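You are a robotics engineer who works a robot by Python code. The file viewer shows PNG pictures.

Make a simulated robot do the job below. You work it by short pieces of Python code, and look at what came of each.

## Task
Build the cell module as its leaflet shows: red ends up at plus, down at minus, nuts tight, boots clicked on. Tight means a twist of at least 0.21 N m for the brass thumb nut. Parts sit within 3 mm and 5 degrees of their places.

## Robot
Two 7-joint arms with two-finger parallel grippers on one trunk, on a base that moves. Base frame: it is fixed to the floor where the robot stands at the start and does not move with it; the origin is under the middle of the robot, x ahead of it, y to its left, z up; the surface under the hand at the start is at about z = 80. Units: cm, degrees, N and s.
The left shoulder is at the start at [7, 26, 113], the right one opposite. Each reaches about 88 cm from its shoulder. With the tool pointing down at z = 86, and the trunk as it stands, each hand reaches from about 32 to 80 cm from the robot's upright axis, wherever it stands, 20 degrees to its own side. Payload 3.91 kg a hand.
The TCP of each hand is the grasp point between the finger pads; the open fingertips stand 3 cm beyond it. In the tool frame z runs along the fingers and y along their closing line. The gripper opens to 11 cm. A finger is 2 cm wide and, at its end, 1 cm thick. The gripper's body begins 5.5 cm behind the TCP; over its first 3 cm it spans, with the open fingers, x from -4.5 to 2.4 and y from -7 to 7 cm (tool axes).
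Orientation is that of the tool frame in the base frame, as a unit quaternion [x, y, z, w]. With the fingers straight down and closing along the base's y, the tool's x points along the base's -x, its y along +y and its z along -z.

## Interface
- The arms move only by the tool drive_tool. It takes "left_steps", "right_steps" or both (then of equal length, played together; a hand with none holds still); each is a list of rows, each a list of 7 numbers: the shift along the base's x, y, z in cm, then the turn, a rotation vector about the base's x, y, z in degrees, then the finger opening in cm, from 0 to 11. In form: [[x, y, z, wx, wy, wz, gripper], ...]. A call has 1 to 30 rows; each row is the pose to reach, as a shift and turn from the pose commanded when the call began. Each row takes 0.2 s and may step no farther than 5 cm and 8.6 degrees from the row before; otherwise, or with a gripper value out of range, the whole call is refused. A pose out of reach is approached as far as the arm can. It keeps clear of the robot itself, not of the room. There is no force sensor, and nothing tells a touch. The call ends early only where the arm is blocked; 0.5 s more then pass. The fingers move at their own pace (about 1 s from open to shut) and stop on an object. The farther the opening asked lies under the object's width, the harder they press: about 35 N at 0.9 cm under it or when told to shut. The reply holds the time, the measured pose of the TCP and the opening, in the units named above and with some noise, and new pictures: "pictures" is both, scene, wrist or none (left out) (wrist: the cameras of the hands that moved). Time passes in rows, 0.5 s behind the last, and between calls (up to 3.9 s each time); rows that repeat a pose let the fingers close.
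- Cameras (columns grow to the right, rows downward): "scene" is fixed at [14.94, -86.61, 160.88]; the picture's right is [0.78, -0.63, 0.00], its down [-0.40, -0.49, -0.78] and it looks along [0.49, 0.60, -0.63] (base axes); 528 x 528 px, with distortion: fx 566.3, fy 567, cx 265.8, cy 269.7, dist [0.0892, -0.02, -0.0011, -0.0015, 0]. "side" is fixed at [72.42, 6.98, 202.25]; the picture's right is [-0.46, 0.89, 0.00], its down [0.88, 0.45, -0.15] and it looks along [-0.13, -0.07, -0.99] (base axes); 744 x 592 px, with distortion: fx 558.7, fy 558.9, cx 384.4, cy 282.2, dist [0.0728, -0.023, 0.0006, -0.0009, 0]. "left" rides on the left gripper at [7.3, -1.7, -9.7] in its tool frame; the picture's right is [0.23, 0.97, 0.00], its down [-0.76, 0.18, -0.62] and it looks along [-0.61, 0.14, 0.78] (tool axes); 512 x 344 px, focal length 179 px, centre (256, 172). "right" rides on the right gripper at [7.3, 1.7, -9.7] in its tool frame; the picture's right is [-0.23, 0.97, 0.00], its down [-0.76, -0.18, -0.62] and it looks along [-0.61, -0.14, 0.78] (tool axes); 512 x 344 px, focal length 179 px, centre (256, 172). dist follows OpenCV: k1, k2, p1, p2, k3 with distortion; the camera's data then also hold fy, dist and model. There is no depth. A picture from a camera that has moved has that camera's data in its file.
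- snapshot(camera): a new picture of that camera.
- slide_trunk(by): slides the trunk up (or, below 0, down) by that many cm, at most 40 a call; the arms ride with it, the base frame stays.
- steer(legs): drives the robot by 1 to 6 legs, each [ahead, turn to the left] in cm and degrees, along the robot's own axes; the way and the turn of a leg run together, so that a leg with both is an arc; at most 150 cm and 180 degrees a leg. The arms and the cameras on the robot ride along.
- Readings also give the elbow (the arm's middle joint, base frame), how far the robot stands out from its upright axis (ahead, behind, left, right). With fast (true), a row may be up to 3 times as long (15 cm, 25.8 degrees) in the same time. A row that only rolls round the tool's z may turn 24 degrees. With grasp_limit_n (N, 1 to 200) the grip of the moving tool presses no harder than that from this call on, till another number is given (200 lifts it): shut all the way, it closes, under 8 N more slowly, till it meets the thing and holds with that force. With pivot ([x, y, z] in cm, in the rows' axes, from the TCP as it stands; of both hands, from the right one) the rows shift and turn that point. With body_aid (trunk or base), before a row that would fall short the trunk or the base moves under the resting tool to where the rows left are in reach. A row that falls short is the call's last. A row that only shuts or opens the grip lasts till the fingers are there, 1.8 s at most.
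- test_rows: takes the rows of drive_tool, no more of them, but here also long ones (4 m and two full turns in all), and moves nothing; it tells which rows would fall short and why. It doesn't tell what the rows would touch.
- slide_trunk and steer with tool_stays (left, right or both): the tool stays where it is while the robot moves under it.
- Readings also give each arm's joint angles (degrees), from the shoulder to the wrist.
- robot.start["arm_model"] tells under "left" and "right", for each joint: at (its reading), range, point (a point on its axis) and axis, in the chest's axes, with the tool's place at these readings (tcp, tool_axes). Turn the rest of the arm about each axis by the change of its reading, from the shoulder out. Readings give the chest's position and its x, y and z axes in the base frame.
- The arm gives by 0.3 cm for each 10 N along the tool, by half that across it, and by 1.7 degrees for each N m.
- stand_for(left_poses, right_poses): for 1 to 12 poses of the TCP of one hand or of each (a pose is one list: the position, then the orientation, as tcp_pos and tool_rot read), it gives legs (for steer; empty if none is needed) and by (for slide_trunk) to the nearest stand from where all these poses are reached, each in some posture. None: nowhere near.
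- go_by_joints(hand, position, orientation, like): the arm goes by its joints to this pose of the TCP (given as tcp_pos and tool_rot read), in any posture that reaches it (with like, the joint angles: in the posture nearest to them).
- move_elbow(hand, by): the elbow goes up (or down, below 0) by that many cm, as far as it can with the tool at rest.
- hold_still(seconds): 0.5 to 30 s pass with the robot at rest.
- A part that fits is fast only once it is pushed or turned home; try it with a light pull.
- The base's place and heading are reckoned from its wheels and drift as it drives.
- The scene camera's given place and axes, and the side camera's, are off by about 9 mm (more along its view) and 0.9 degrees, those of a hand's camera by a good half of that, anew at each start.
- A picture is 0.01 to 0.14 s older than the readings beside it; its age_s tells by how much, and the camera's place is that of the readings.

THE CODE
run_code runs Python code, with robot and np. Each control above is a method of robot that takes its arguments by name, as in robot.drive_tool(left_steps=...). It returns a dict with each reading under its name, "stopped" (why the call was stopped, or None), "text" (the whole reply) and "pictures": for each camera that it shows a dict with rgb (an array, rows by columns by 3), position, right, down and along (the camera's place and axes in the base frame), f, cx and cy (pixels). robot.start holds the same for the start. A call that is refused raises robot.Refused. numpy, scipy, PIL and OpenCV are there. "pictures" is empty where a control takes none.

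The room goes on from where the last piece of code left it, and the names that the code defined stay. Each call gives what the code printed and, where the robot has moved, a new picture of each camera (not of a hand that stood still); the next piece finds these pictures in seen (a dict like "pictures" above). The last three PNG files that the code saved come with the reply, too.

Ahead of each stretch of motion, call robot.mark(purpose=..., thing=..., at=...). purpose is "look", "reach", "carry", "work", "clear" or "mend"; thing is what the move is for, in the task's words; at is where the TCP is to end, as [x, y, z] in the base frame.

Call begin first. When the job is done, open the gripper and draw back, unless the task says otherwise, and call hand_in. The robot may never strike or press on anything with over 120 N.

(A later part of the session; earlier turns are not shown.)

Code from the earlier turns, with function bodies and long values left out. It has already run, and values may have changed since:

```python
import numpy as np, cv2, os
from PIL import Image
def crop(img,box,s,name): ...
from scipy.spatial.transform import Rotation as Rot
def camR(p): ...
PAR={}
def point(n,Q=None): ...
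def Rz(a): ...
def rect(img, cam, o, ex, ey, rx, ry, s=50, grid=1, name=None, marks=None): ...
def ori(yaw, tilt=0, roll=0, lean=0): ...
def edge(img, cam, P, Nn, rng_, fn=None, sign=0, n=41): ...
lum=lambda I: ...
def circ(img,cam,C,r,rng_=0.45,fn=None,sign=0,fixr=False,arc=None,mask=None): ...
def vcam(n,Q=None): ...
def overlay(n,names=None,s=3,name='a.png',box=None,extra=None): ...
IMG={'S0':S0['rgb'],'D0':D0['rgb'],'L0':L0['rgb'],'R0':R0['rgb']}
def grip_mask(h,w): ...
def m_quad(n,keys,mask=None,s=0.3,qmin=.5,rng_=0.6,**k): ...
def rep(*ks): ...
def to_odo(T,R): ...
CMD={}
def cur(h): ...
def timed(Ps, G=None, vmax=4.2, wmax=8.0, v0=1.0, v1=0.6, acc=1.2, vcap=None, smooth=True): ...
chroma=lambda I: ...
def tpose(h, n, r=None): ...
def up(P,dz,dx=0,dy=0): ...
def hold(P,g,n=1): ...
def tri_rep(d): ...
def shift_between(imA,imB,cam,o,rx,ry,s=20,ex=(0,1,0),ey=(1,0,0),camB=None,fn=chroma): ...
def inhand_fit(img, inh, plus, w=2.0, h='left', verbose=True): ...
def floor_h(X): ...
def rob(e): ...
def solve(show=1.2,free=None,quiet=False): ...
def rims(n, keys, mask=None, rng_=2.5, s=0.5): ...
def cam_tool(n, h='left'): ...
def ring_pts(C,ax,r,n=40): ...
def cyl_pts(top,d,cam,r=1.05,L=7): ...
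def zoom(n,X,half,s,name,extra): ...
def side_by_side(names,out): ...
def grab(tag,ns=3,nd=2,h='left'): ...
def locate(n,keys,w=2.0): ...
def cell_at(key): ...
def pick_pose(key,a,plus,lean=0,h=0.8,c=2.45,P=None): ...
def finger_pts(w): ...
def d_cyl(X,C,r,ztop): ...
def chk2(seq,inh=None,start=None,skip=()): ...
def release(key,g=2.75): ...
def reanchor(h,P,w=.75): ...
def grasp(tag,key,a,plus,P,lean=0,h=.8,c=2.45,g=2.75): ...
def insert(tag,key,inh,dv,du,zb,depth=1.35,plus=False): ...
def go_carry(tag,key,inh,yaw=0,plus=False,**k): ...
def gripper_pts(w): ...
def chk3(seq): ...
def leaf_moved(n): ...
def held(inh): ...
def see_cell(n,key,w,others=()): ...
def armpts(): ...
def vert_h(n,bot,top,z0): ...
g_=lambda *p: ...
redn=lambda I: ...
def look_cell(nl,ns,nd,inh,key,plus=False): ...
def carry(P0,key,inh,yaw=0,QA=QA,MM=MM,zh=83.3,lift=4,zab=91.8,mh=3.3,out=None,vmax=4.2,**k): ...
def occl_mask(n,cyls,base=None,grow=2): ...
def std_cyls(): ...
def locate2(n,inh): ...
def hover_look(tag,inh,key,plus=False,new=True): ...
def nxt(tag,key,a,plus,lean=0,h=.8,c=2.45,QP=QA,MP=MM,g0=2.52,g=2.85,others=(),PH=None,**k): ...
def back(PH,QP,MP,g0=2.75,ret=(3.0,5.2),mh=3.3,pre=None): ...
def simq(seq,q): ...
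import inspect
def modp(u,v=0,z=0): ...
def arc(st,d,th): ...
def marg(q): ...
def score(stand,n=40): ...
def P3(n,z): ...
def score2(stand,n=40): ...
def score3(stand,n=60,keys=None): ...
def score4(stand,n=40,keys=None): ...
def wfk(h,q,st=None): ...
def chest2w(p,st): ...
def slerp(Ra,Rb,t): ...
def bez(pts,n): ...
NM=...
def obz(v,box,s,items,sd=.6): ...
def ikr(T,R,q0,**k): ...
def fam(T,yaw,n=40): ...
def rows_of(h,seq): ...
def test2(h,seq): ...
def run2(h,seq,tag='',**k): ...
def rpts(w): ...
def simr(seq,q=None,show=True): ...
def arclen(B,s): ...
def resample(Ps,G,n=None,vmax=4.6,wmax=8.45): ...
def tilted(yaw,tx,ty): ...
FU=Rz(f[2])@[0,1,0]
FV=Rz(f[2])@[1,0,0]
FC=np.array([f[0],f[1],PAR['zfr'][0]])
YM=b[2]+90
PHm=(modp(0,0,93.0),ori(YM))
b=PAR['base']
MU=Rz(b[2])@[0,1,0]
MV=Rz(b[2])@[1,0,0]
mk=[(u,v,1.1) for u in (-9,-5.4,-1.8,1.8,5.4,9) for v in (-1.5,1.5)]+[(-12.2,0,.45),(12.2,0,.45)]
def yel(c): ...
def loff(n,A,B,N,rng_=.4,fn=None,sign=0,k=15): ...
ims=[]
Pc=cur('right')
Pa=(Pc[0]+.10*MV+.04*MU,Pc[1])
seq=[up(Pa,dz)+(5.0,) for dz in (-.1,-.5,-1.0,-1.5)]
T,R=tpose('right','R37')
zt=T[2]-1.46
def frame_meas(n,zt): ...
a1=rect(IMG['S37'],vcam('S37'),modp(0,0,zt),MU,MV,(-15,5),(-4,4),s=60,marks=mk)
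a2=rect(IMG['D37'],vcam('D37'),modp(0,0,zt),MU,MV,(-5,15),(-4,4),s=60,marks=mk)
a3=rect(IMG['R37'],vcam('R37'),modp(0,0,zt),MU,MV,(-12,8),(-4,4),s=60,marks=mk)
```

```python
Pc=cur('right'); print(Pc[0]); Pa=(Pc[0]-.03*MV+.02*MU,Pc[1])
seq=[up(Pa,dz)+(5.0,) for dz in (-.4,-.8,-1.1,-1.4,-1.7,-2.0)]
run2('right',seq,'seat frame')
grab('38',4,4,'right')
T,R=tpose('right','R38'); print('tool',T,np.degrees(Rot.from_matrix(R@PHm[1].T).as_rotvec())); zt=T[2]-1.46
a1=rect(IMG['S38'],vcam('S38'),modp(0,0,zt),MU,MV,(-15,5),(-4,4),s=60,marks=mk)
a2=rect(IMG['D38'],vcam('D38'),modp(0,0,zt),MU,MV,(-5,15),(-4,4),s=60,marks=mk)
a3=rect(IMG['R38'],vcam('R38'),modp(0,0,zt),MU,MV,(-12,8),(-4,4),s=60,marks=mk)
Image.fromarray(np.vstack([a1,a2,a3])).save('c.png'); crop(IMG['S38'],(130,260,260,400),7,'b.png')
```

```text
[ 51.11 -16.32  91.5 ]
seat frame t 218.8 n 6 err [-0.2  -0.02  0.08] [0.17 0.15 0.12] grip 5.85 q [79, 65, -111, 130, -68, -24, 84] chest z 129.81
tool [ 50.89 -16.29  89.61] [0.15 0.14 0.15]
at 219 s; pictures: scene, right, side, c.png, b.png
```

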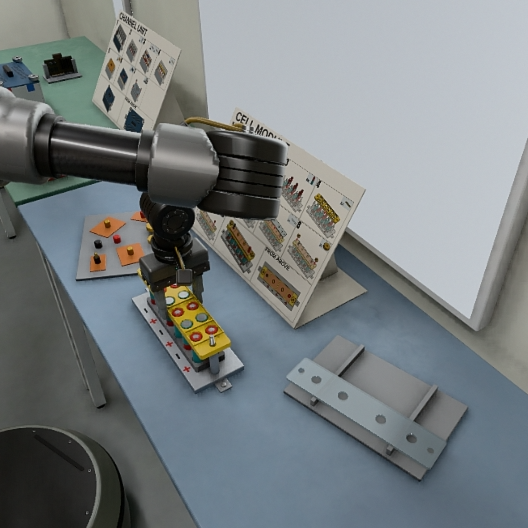

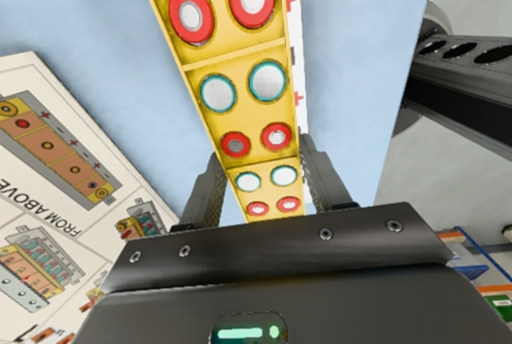

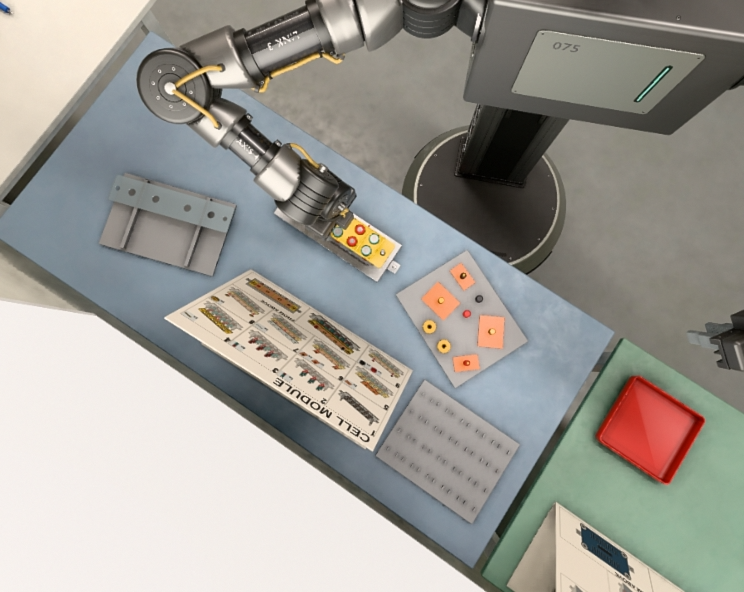

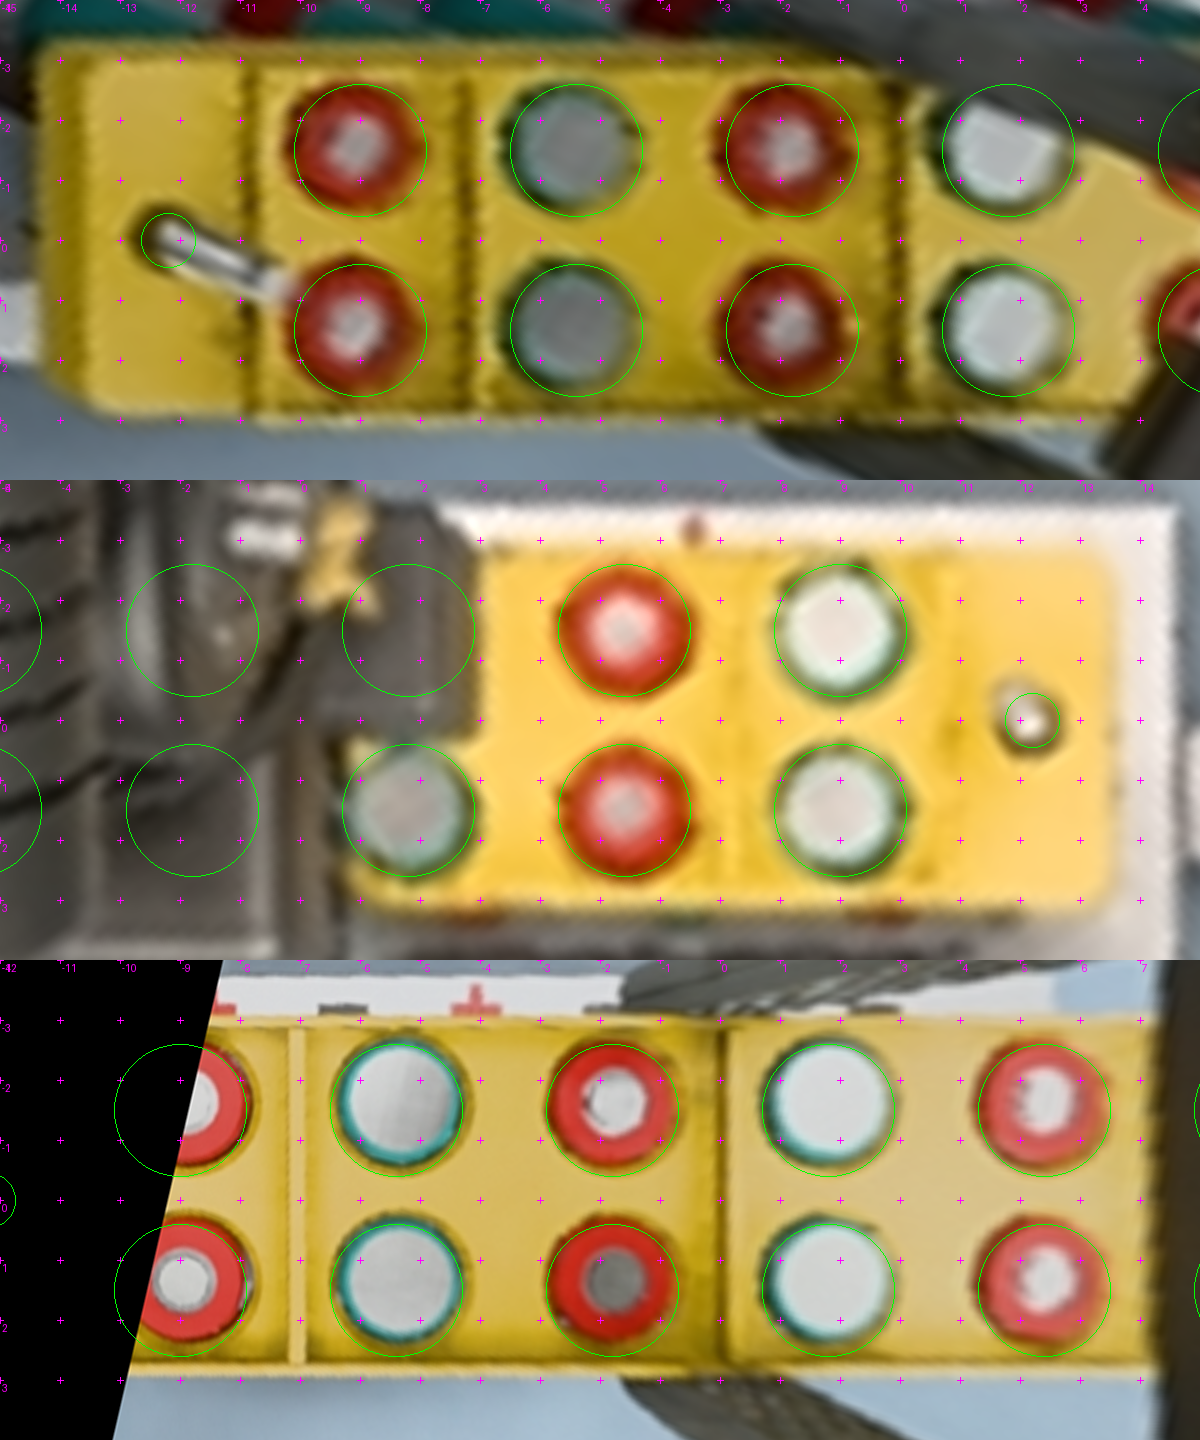

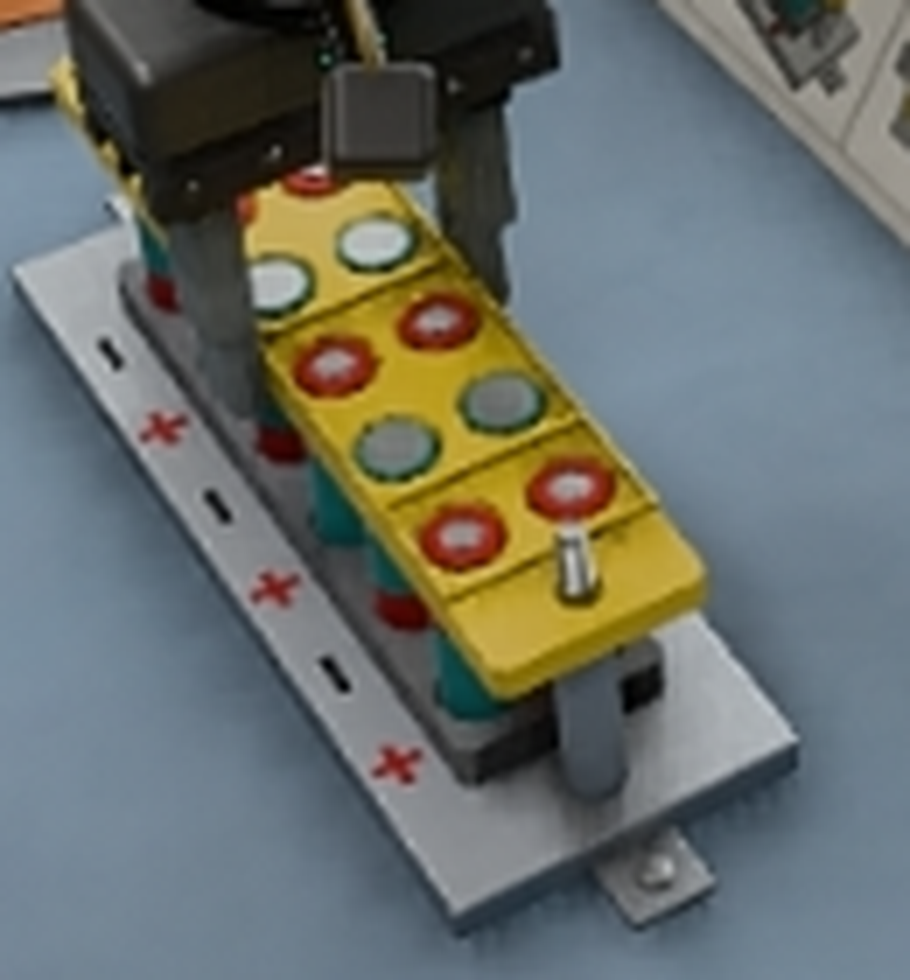

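```python
robot.mark(purpose='work',thing='yellow frame',at=[float(x) for x in CMD['right'][0]-[0,0,.4]])
Pa=cur('right')
run2('right',[up(Pa,dz)+(5.0,) for dz in (-.2,-.4)],'press frame')
grab('39',4,4,'right')
T2,R2=tpose('right','R39'); print('tool',T2,'moved',T2-T)
for c,o,rx,ry in (('S',modp(0,0,88.15),(-14,-3),(-3.5,3.5)),('D',modp(0,0,88.15),(4,14),(-3.5,3.5))):
    print(c,shift_between(IMG[c+'38'],IMG[c+'39'],vcam(c+'38'),o,rx,ry,ex=MU,ey=MV))
crop(IMG['R38'],(150,0,330,230),3.6,'z0.png'); crop(IMG['R39'],(150,0,330,230),3.6,'z1.png'); side_by_side(['z0.png','z1.png'],'a.png')
```

```text
press frame t 219.5 n 2 err [-0.21 -0.01  0.47] [0.09 0.08 0.12] grip 5.85 q [78, 65, -111, 130, -67, -24, 84] chest z 129.92
tool [ 50.88 -16.28  89.61] moved [-0.01  0.01 -0.  ]
S (array([0., 0., 0.]), np.float32(-0.042713504), 0.9991405835024446)
D (array([-0., -0., -0.]), np.float32(-0.0025117255), 0.9993591222196437)
at 220 s; pictures: scene, side, a.png
```

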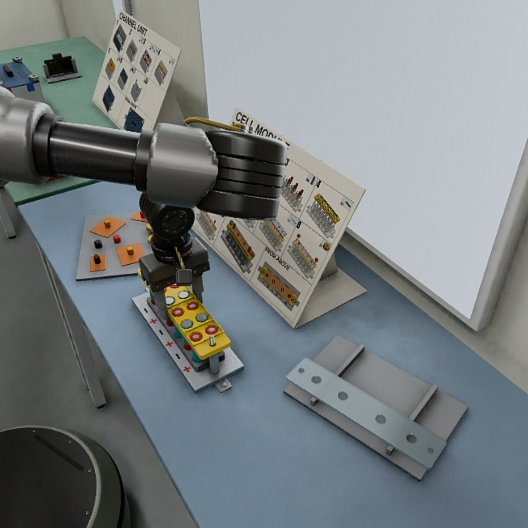

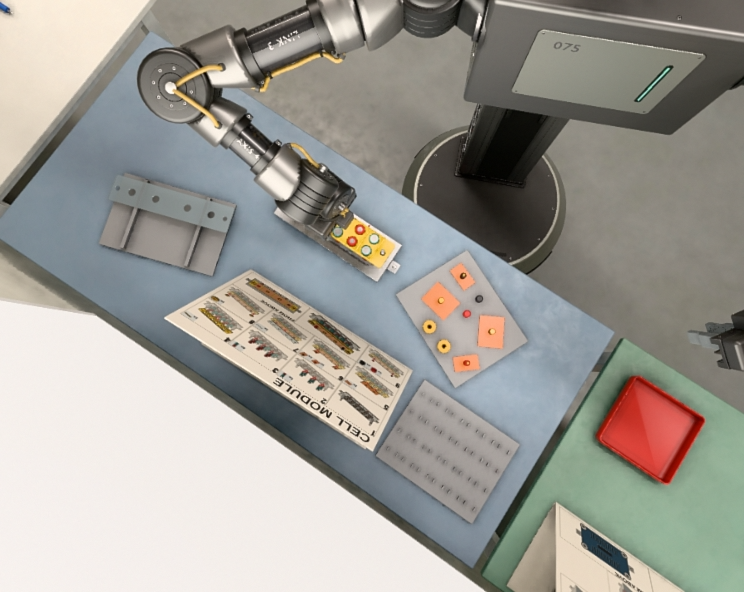

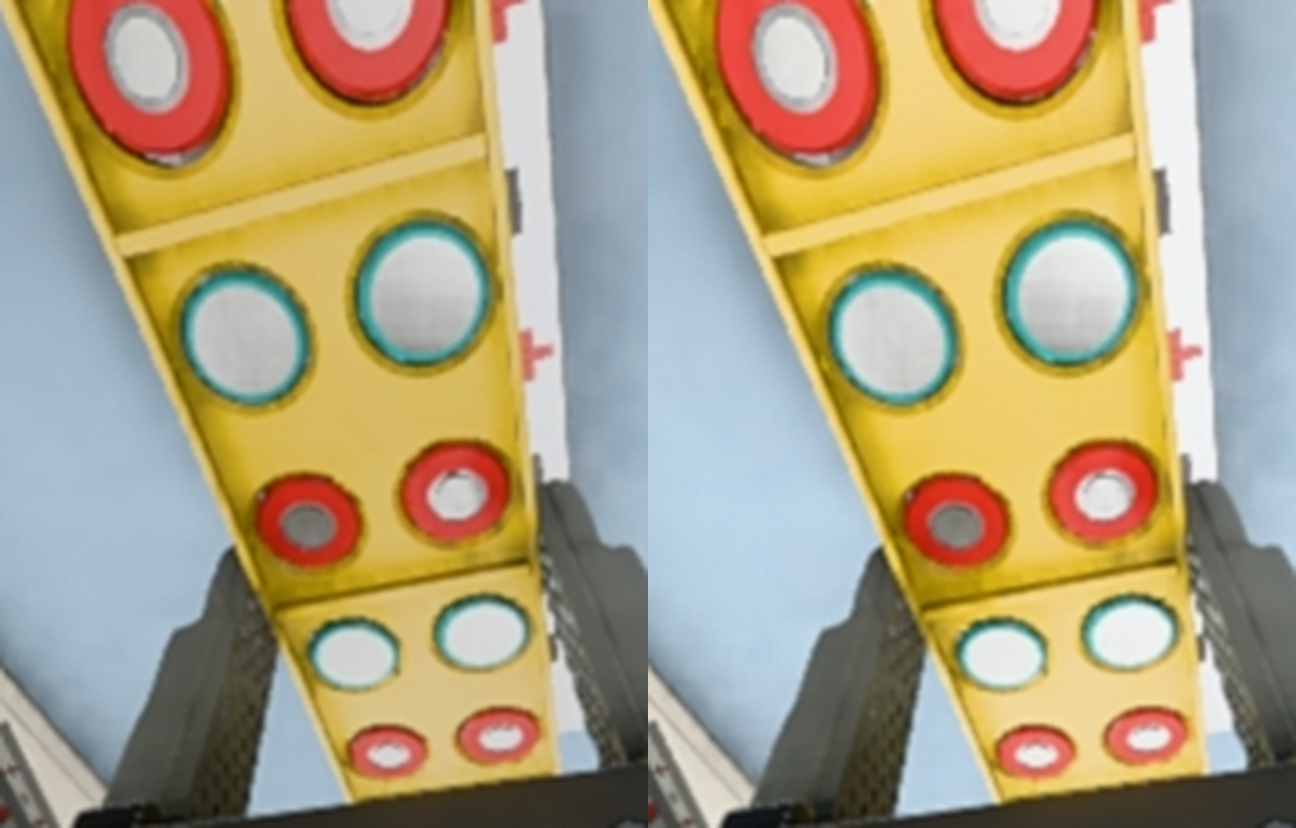

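```python
def yaw_of(R): return np.degrees(np.arctan2(-R[1,0],-R[0,0]))
def transit(PA,yA,TB,yB,g0,g1,za,zb,lift=1.5,drop=1.0,gs=(.25,.7),vmax=4.3,n=40):
    A=np.array(PA[0],float); Bp=np.array(TB,float); d=(Bp-A)*[1,1,0]
    B=bez([A+[0,0,lift],np.r_[A[:2],za],np.r_[(A+d*.25)[:2],za],np.r_[(Bp-d*.25)[:2],zb],np.r_[Bp[:2],zb],Bp+[0,0,drop]],200)
    s=np.linspace(0,1,n); X,L=arclen(B,s)
    Ps=[PA]+[(X[i],ori(yA+(yB-yA)*np.clip((s[i]-.04)/.88,0,1))) for i in range(n)]+[(Bp,ori(yB))]
    G=[g0]+list(g0+(g1-g0)*np.clip((s-gs[0])/(gs[1]-gs[0]),0,1))+[g1]
    return timed(Ps,G,v0=.9,v1=.7,vmax=vmax,wmax=8.2)
def modclear(seq,below=0,rad=1.5,start=None):
    o=[]; pr=start or cur('right')
    for T,R,g in seq:
        m=99
        for t in (.25,.5,.75,1):
            X=pr[0]*(1-t)+T*t; Y=(X-modp(0,0,0))@np.c_[MU,MV]; z=X[2]-2.95-below
            dp=np.hypot(abs(Y[0])-12.2,Y[1])-.4-rad; dm=np.hypot(max(0,abs(Y[0])-13.6),max(0,abs(Y[1])-3.1))-rad
            m=min(m,np.hypot(max(0,dp),max(0,z-90.3)),np.hypot(max(0,dm),max(0,z-88.5)),z-80.9)
        o.append(m); pr=(T,R)
    print('clear',np.round(o,1))
def rectfit(a):
    C=np.array([point('p%s%d'%(a,i)) for i in range(4)]); e=[C[1]-C[0]+C[2]-C[3],C[2]-C[1]+C[3]-C[0]]; l=[np.linalg.norm(x)/2 for x in e]
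    an=[np.degrees(np.arctan2(x[1],x[0])) for x in e]; i=int(l[1]>l[0]); o=an[1-i]+90; o+=180*round((an[i]-o)/180)
    return C.mean(0),(an[i]*l[i]+o*l[1-i])/sum(l),max(l),min(l)
for a in 'ABKR': print(a,rectfit(a))
Pa=up(cur('right'),.45); yA=rectfit('A')[1]; HA=np.r_[point('knobA')[:2],86.6]
s1=[Pa+(5.0,),Pa+(7.2,)]
s2=transit(Pa,YM,HA,yA,7.2,2.8,97,95,lift=2.5,gs=(.3,.8))
print(len(s2)); modclear(s2,rad=1.2,start=Pa); simr(s2); print(test2('right',s1+s2+[(HA-[0,0,2.6],ori(yA),2.8)])); print(np.round([s[0] for s in s2],1),np.round([s[2] for s in s2],1))
```

```text
A (array([54.61, 11.24, 80.95]), np.float64(73.31424799944268), np.float64(6.754349452589399), np.float64(5.361967900098828))
B (array([55.49, 23.9 , 80.95]), np.float64(22.499485946504624), np.float64(6.798937753913432), np.float64(5.407406477014342))
K (array([47.58, 13.02, 80.95]), np.float64(62.43147767584319), np.float64(5.366763993880684), np.float64(3.1552427835582098))
R (array([64.  , 22.14, 80.95]), np.float64(125.03067541327037), np.float64(5.418657509123646), np.float64(3.2077251849868245))
11
clear [0.  0.3 2.7 3.7 2.5 2.4 4.2 7.4 6.5 4.  2.7]
q end [  78.   18. -108.  103.  -71.  -16.  118.] min [  78.   18. -111.  103.  -77.  -22.   86.] max [  88.   65. -106.  137.  -70.  -12.  123.] err 0.00 hand-leaf 13.8 arm-leaf 23.8 wb 33.7
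every row is in reach
[[ 51.1 -16.3  91. ]
 [ 51.1 -15.9  93.7]
 [ 51.5 -12.7  95.5]
 [ 52.1  -8.4  95.9]
 [ 52.6  -4.2  95.8]
 [ 53.2   0.1  95.3]
 [ 53.7   4.2  94.4]
 [ 54.2   8.2  92.9]
 [ 54.6  10.7  90.3]
 [ 54.6  11.2  87.9]
 [ 54.6  11.2  86.6]] [7.2 7.2 7.2 7.2 6.1 5.  3.9 2.8 2.8 2.8 2.8]
at 220 s; pictures: scene, side
```

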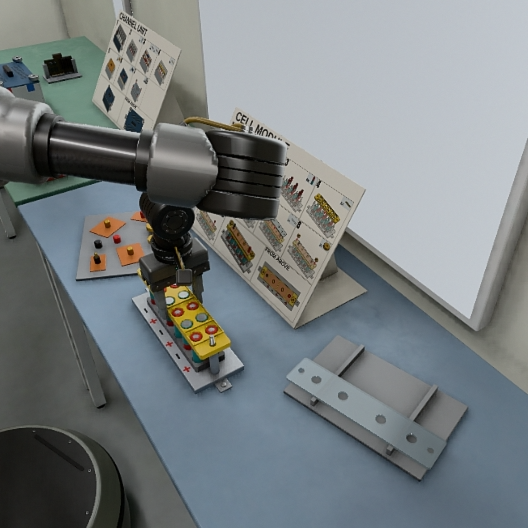

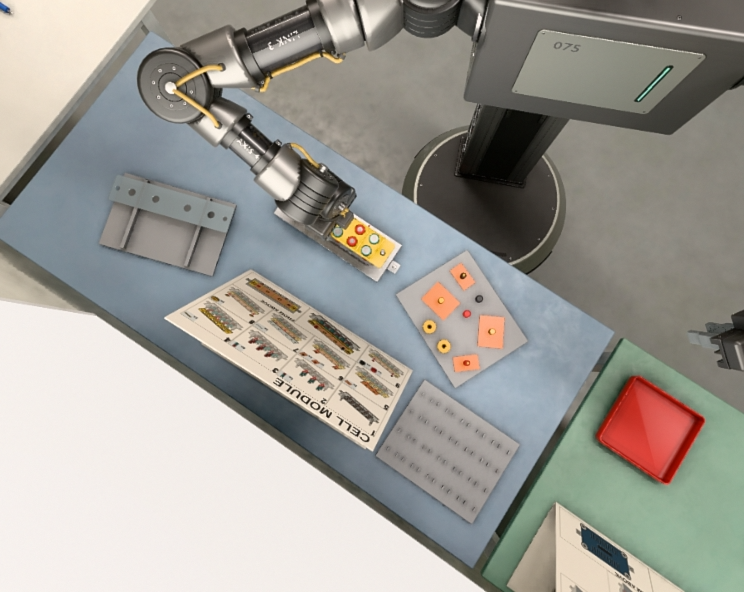

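```python
robot.mark(purpose='clear',thing='yellow frame',at=[float(x) for x in to_odo(*Pa)[0]])
run2('right',s1,'open frame')
robot.mark(purpose='reach',thing='first bridge plate',at=[float(x) for x in to_odo(HA-[0,0,2.5],ori(yA))[0]])
run2('right',s2,'to plate A')
grab('40',6,6,'right')
overlay('R40',NM,s=2.6,name='a.png'); crop(IMG['S40'],(130,260,260,400),7,'b.png')
```

```text
open frame t 220.3 n 2 err [-0.21 -0.01  0.02] [0.09 0.08 0.12] grip 7.25 q [78, 65, -111, 130, -68, -24, 84] chest z 129.92
to plate A t 223.0 n 11 err [-0.05  0.21  0.  ] [-0.23  0.12  0.03] grip 2.8 q [82, 17, -115, 104, -66, -14, 120] chest z 129.8
at 223 s; pictures: scene, right, side, a.png, b.png
```

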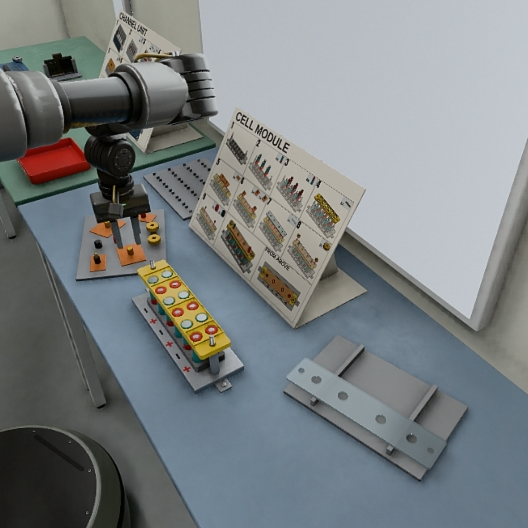

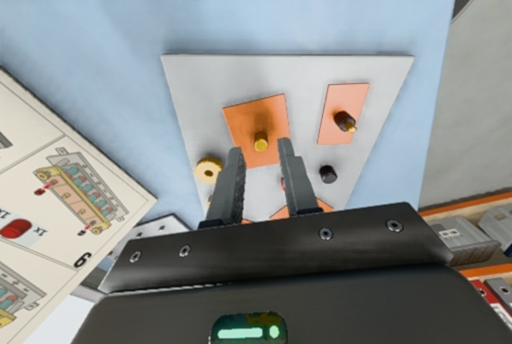

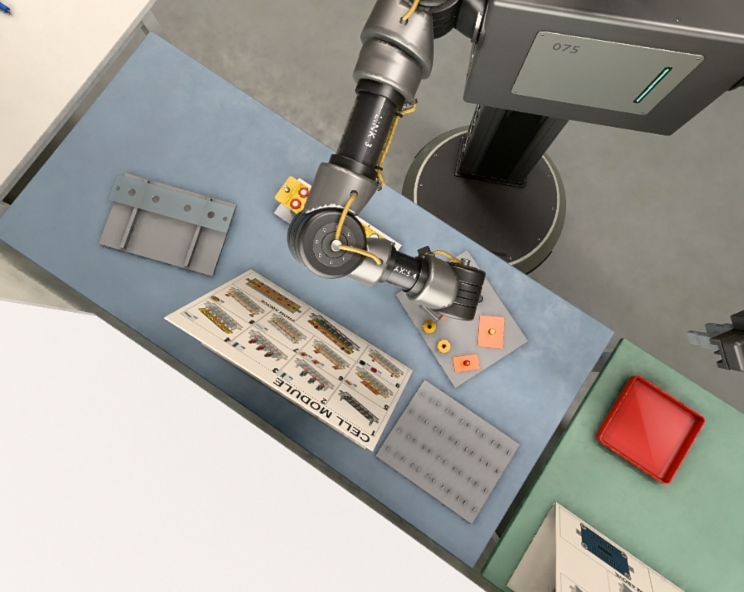

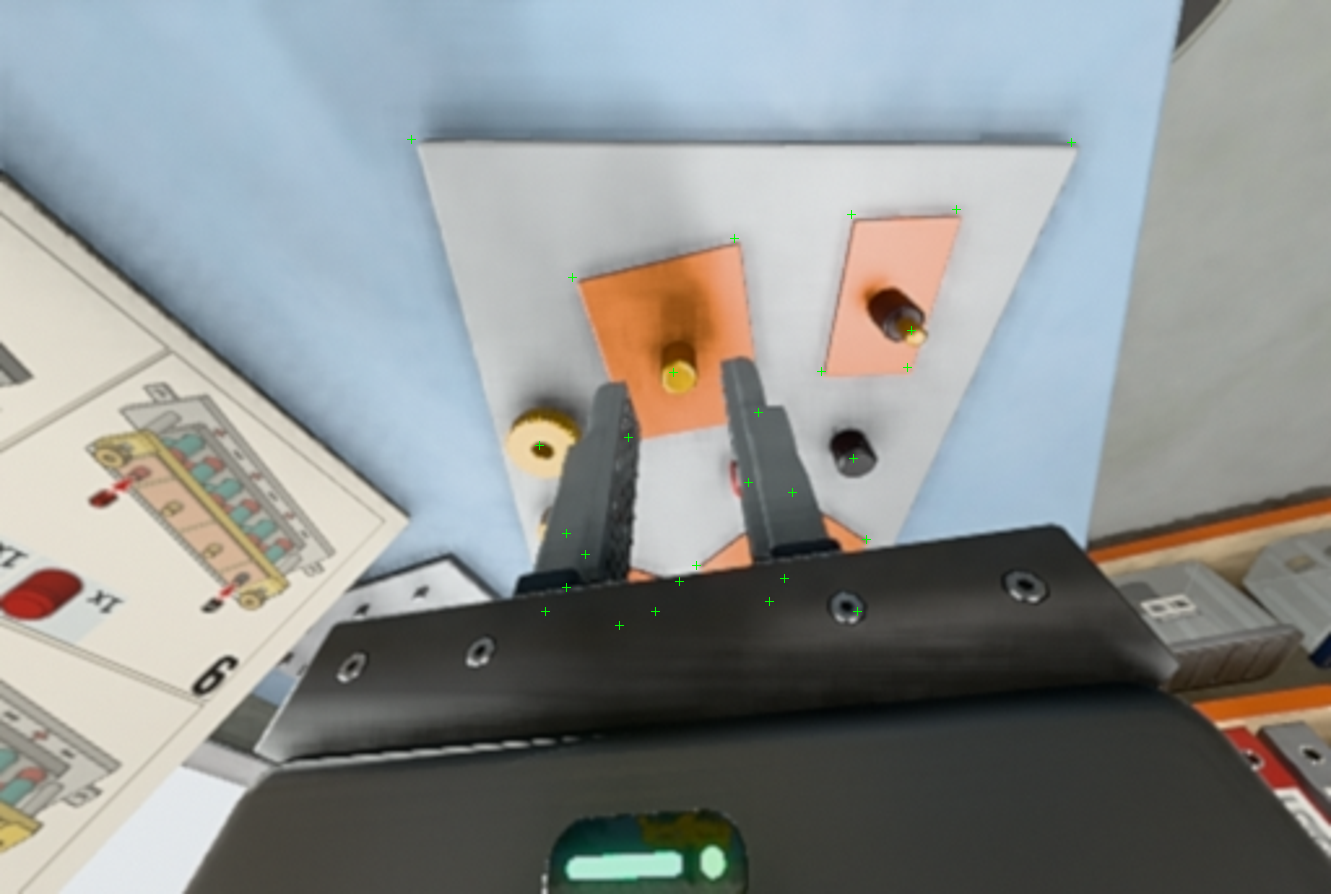

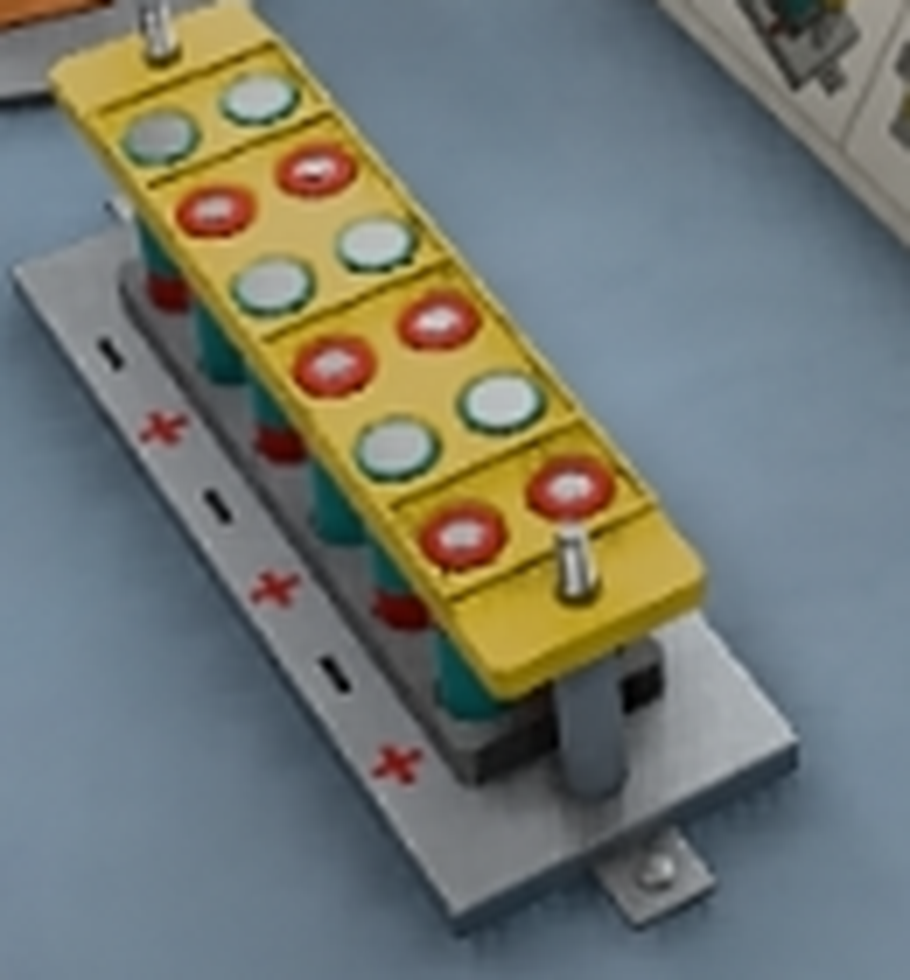

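```python
gm=grip_mask('right',2.8)
for a in 'AK': print(a,m_quad('R40',['p%s%d'%(a,i) for i in range(4)],mask=gm,fn=chroma,rng_=.5))
print(m_quad('R40',['tr%d'%i for i in range(4)],mask=gm,rng_=.7,s=.5))
for k,r_,rg_ in (('knobA',.6,.3),('termK',.35,.2),('nutA',.4,.25),('bootK',.7,.3)):
    o=circ(IMG['R40'],vcam('R40'),point(k)+[-.1,.15,0],r_,rng_=rg_); print(k,np.round(o[0]-point(k),2),np.round(o[1:],2))
crop(IMG['R40'],(185,70,385,200),7,'a.png')
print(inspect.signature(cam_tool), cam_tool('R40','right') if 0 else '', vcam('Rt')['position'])
solve(); rep('od2','c_right','zpl','ztr','zknob','zterm','v_R40','xy_knobA')
```

```text
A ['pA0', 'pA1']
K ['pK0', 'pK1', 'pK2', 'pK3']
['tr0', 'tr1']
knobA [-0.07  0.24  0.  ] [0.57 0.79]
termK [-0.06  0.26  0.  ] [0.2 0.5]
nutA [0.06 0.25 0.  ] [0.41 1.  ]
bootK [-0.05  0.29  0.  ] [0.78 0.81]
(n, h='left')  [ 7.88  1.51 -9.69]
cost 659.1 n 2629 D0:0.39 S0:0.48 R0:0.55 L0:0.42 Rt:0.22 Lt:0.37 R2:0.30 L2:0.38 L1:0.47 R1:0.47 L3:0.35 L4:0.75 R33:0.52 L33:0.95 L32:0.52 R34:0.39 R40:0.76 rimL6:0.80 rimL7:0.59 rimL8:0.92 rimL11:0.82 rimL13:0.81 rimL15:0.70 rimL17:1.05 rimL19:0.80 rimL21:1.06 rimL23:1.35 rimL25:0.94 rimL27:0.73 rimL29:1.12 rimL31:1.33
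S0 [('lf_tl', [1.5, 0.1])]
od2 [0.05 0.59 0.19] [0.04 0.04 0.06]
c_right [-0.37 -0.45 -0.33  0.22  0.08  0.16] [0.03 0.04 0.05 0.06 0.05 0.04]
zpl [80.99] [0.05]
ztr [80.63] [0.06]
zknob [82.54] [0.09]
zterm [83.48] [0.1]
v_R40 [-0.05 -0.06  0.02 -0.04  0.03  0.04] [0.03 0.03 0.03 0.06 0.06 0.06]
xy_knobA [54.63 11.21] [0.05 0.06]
at 223 s; pictures: a.png
```

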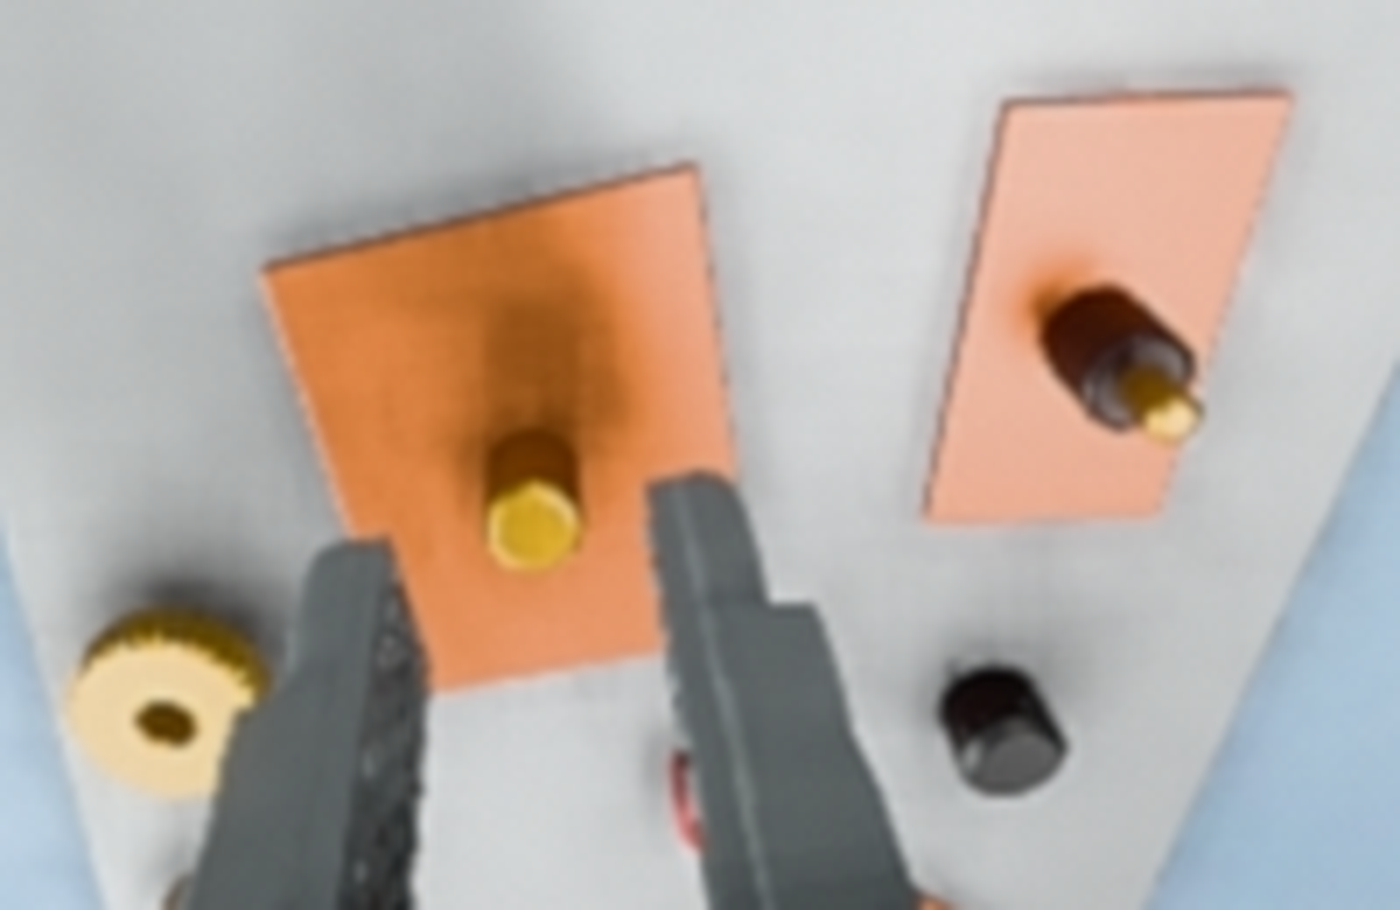

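```python
def vtool(n):
    c=vcam(n); t=vcam('Rt'); R=camR(c).T@camR(t); return c['position']-R@t['position'],R
def top_of(n,k,r,rng_=.3,**kw):
    o=circ(IMG[n],vcam(n),point(k),r,rng_=rng_,**kw); return o[0],o[1:]
Tv,Rv=vtool('R40'); K,inf=top_of('R40','knobA',.58); print(Tv,K,inf,rectfit('A'), cur('right')[0], yaw_of(Rv))
def pick_pose(n,X,zt,yaw=None):
    # command that puts the true fingertips' midpoint at X[:2], zt
    Tv,Rv=vtool(n); Pc=cur('right'); tip=Tv+Rv@[0,0,2.92]
    d=np.r_[X[:2],zt]-tip; R=Pc[1] if yaw is None else Rz((yaw-yaw_of(Rv)+180)%360-180)@Pc[1]
    print('correction',np.round(d,2)); return (Pc[0]+d,R)
PG=pick_pose('R40',(K+rectfit('A')[0])/2,81.22,rectfit('A')[1])
run2('right',[up(PG,1.3)+(2.6,),up(PG,.4)+(2.4,),PG+(2.4,),PG+(0.2,)],'grip A')
grab('40g',3,0,'right'); crop(IMG['R40g'],(185,70,385,200),7,'a.png')
```

```text
[54.66 11.28 86.63] [54.58 11.23 82.54] (np.float64(0.5664811938545504), 0.7916666666666666) (array([54.6 , 11.25, 80.99]), np.float64(73.28234314132395), np.float64(6.749343922052123), np.float64(5.370010387029321)) [54.64 11.14 86.6 ] 73.26721001729145
correction [-0.06 -0.03 -2.49]
grip A t 224.5 n 4 err [-0.13  0.2   0.01] [-0.23  0.12 -0.14] grip 1.19 q [79, 16, -116, 101, -64, -16, 118] chest z 129.8
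at 225 s; pictures: scene, right, side, a.png
```

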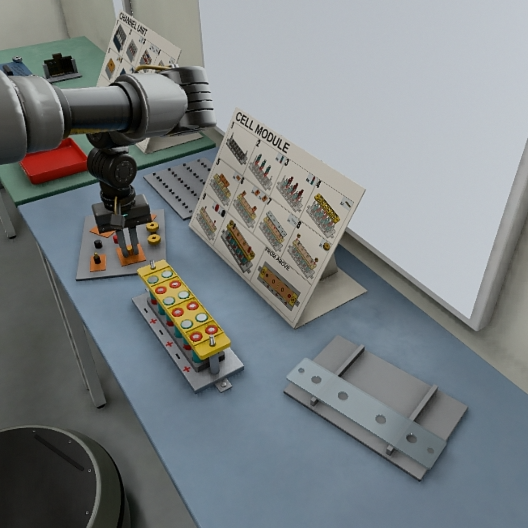

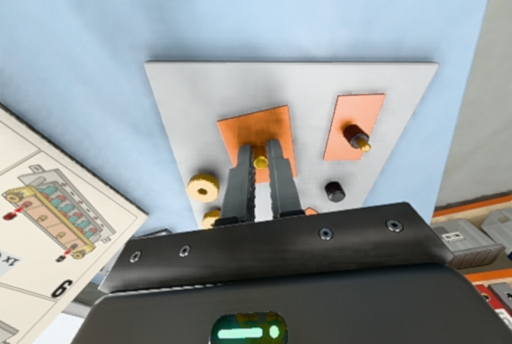

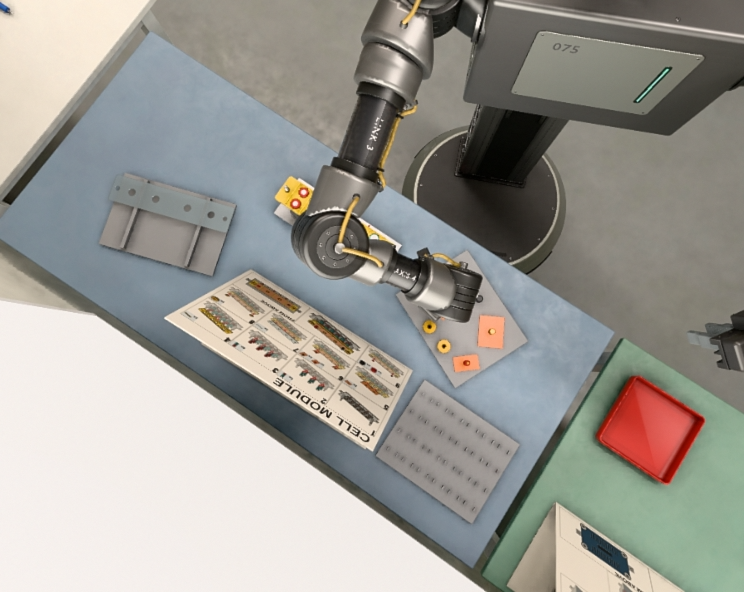

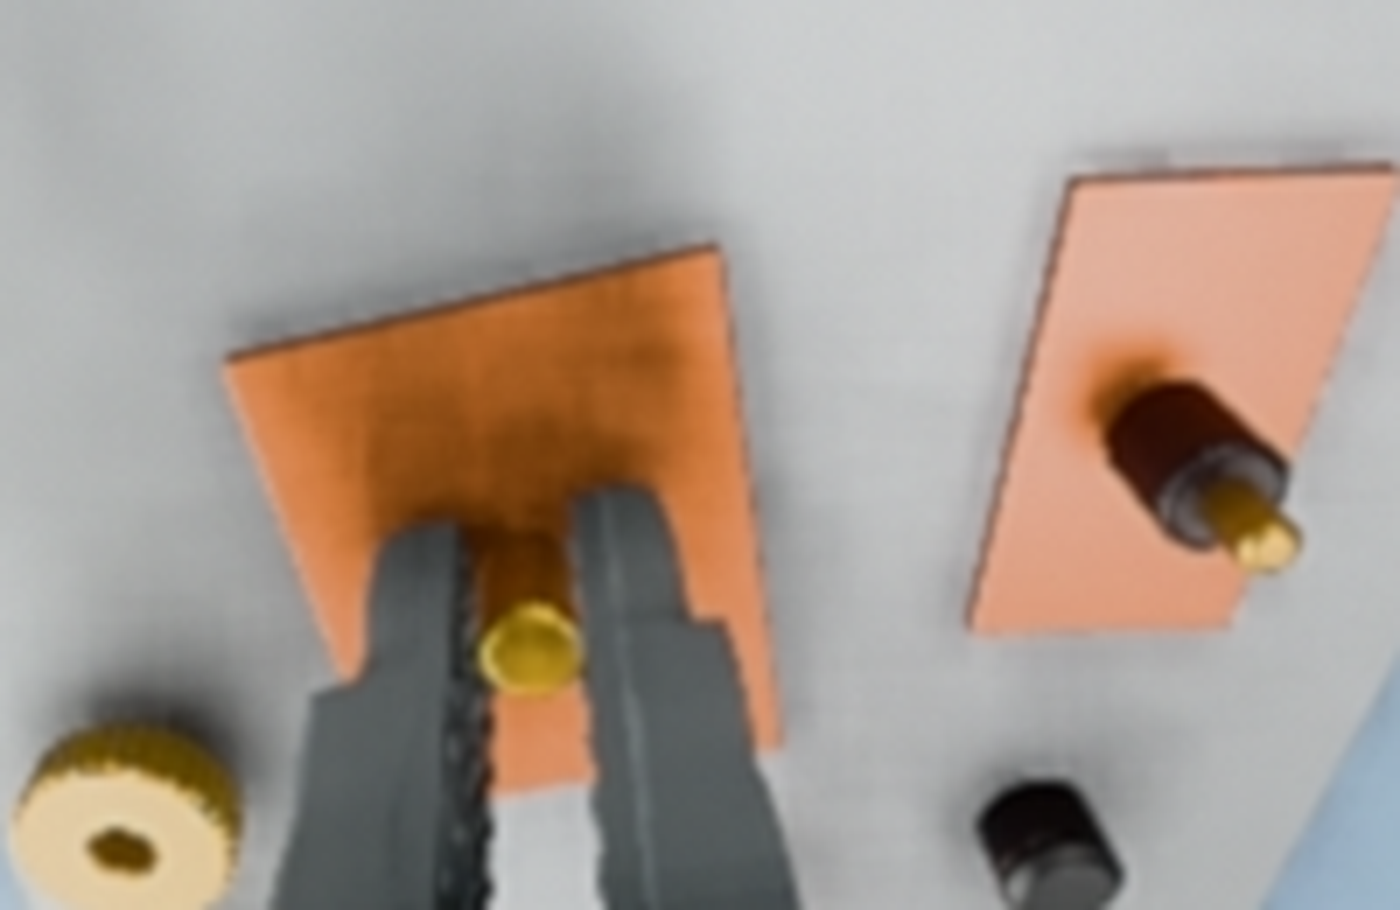

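```python
b=PAR['base']; YM=b[2]+90; MU=Rz(b[2])@[0,1,0]; MV=Rz(b[2])@[1,0,0]
Pc=cur('right'); H=modp(-3.6,0,92.45)+[.08,0,0]
s2=transit(Pc,yaw_of(Pc[1]),H,YM,.2,.2,97.5,96.5,lift=2.0,drop=.8)
print(len(s2)); modclear(s2,below=.5,rad=4.3); simr(s2); t=test2('right',s2+[(H-[0,0,1],ori(YM),.2)]); print(t); print(np.round([s[0] for s in s2],1))
assert 'every row' in t
robot.mark(purpose='carry',thing='first bridge plate',at=[float(x) for x in to_odo(H-[0,0,.85],ori(YM))[0]])
run2('right',s2,'carry A')
grab('41',4,4,'right'); crop(IMG['R41'],(150,0,370,220),5.5,'a.png'); crop(IMG['S41'],(130,240,260,400),6,'b.png')
```

```text
12
clear [0.1 1.9 4.8 5.9 3.1 2.4 2.7 2.7 3.4 3.2 1.8 0.5]
q end [  90.   72. -120.  133.  -67.  -20.   80.] min [  81.   17. -120.  103.  -72.  -20.   80.] max [  95.   72. -112.  137.  -65.  -10.  124.] err 0.00 hand-leaf 14.1 arm-leaf 23.3 wb 33.4
every row is in reach
[[ 54.6  11.1  85.6]
 [ 54.6  11.   88.3]
 [ 54.4   9.8  91.9]
 [ 54.    6.6  94.7]
 [ 53.5   2.5  95.9]
 [ 53.   -1.7  96.4]
 [ 52.5  -5.9  96.5]
 [ 51.9 -10.2  96.4]
 [ 51.4 -14.4  96. ]
 [ 51.  -17.9  95.2]
 [ 50.7 -19.8  93.7]
 [ 50.7 -19.9  92.4]]
carry A t 227.5 n 12 err [-0.18  0.07  0.  ] [ 0.16 -0.01 -0.14] grip 1.19 q [89, 72, -119, 133, -67, -20, 80] chest z 129.89
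at 227 s; pictures: scene, right, side, a.png, b.png
```

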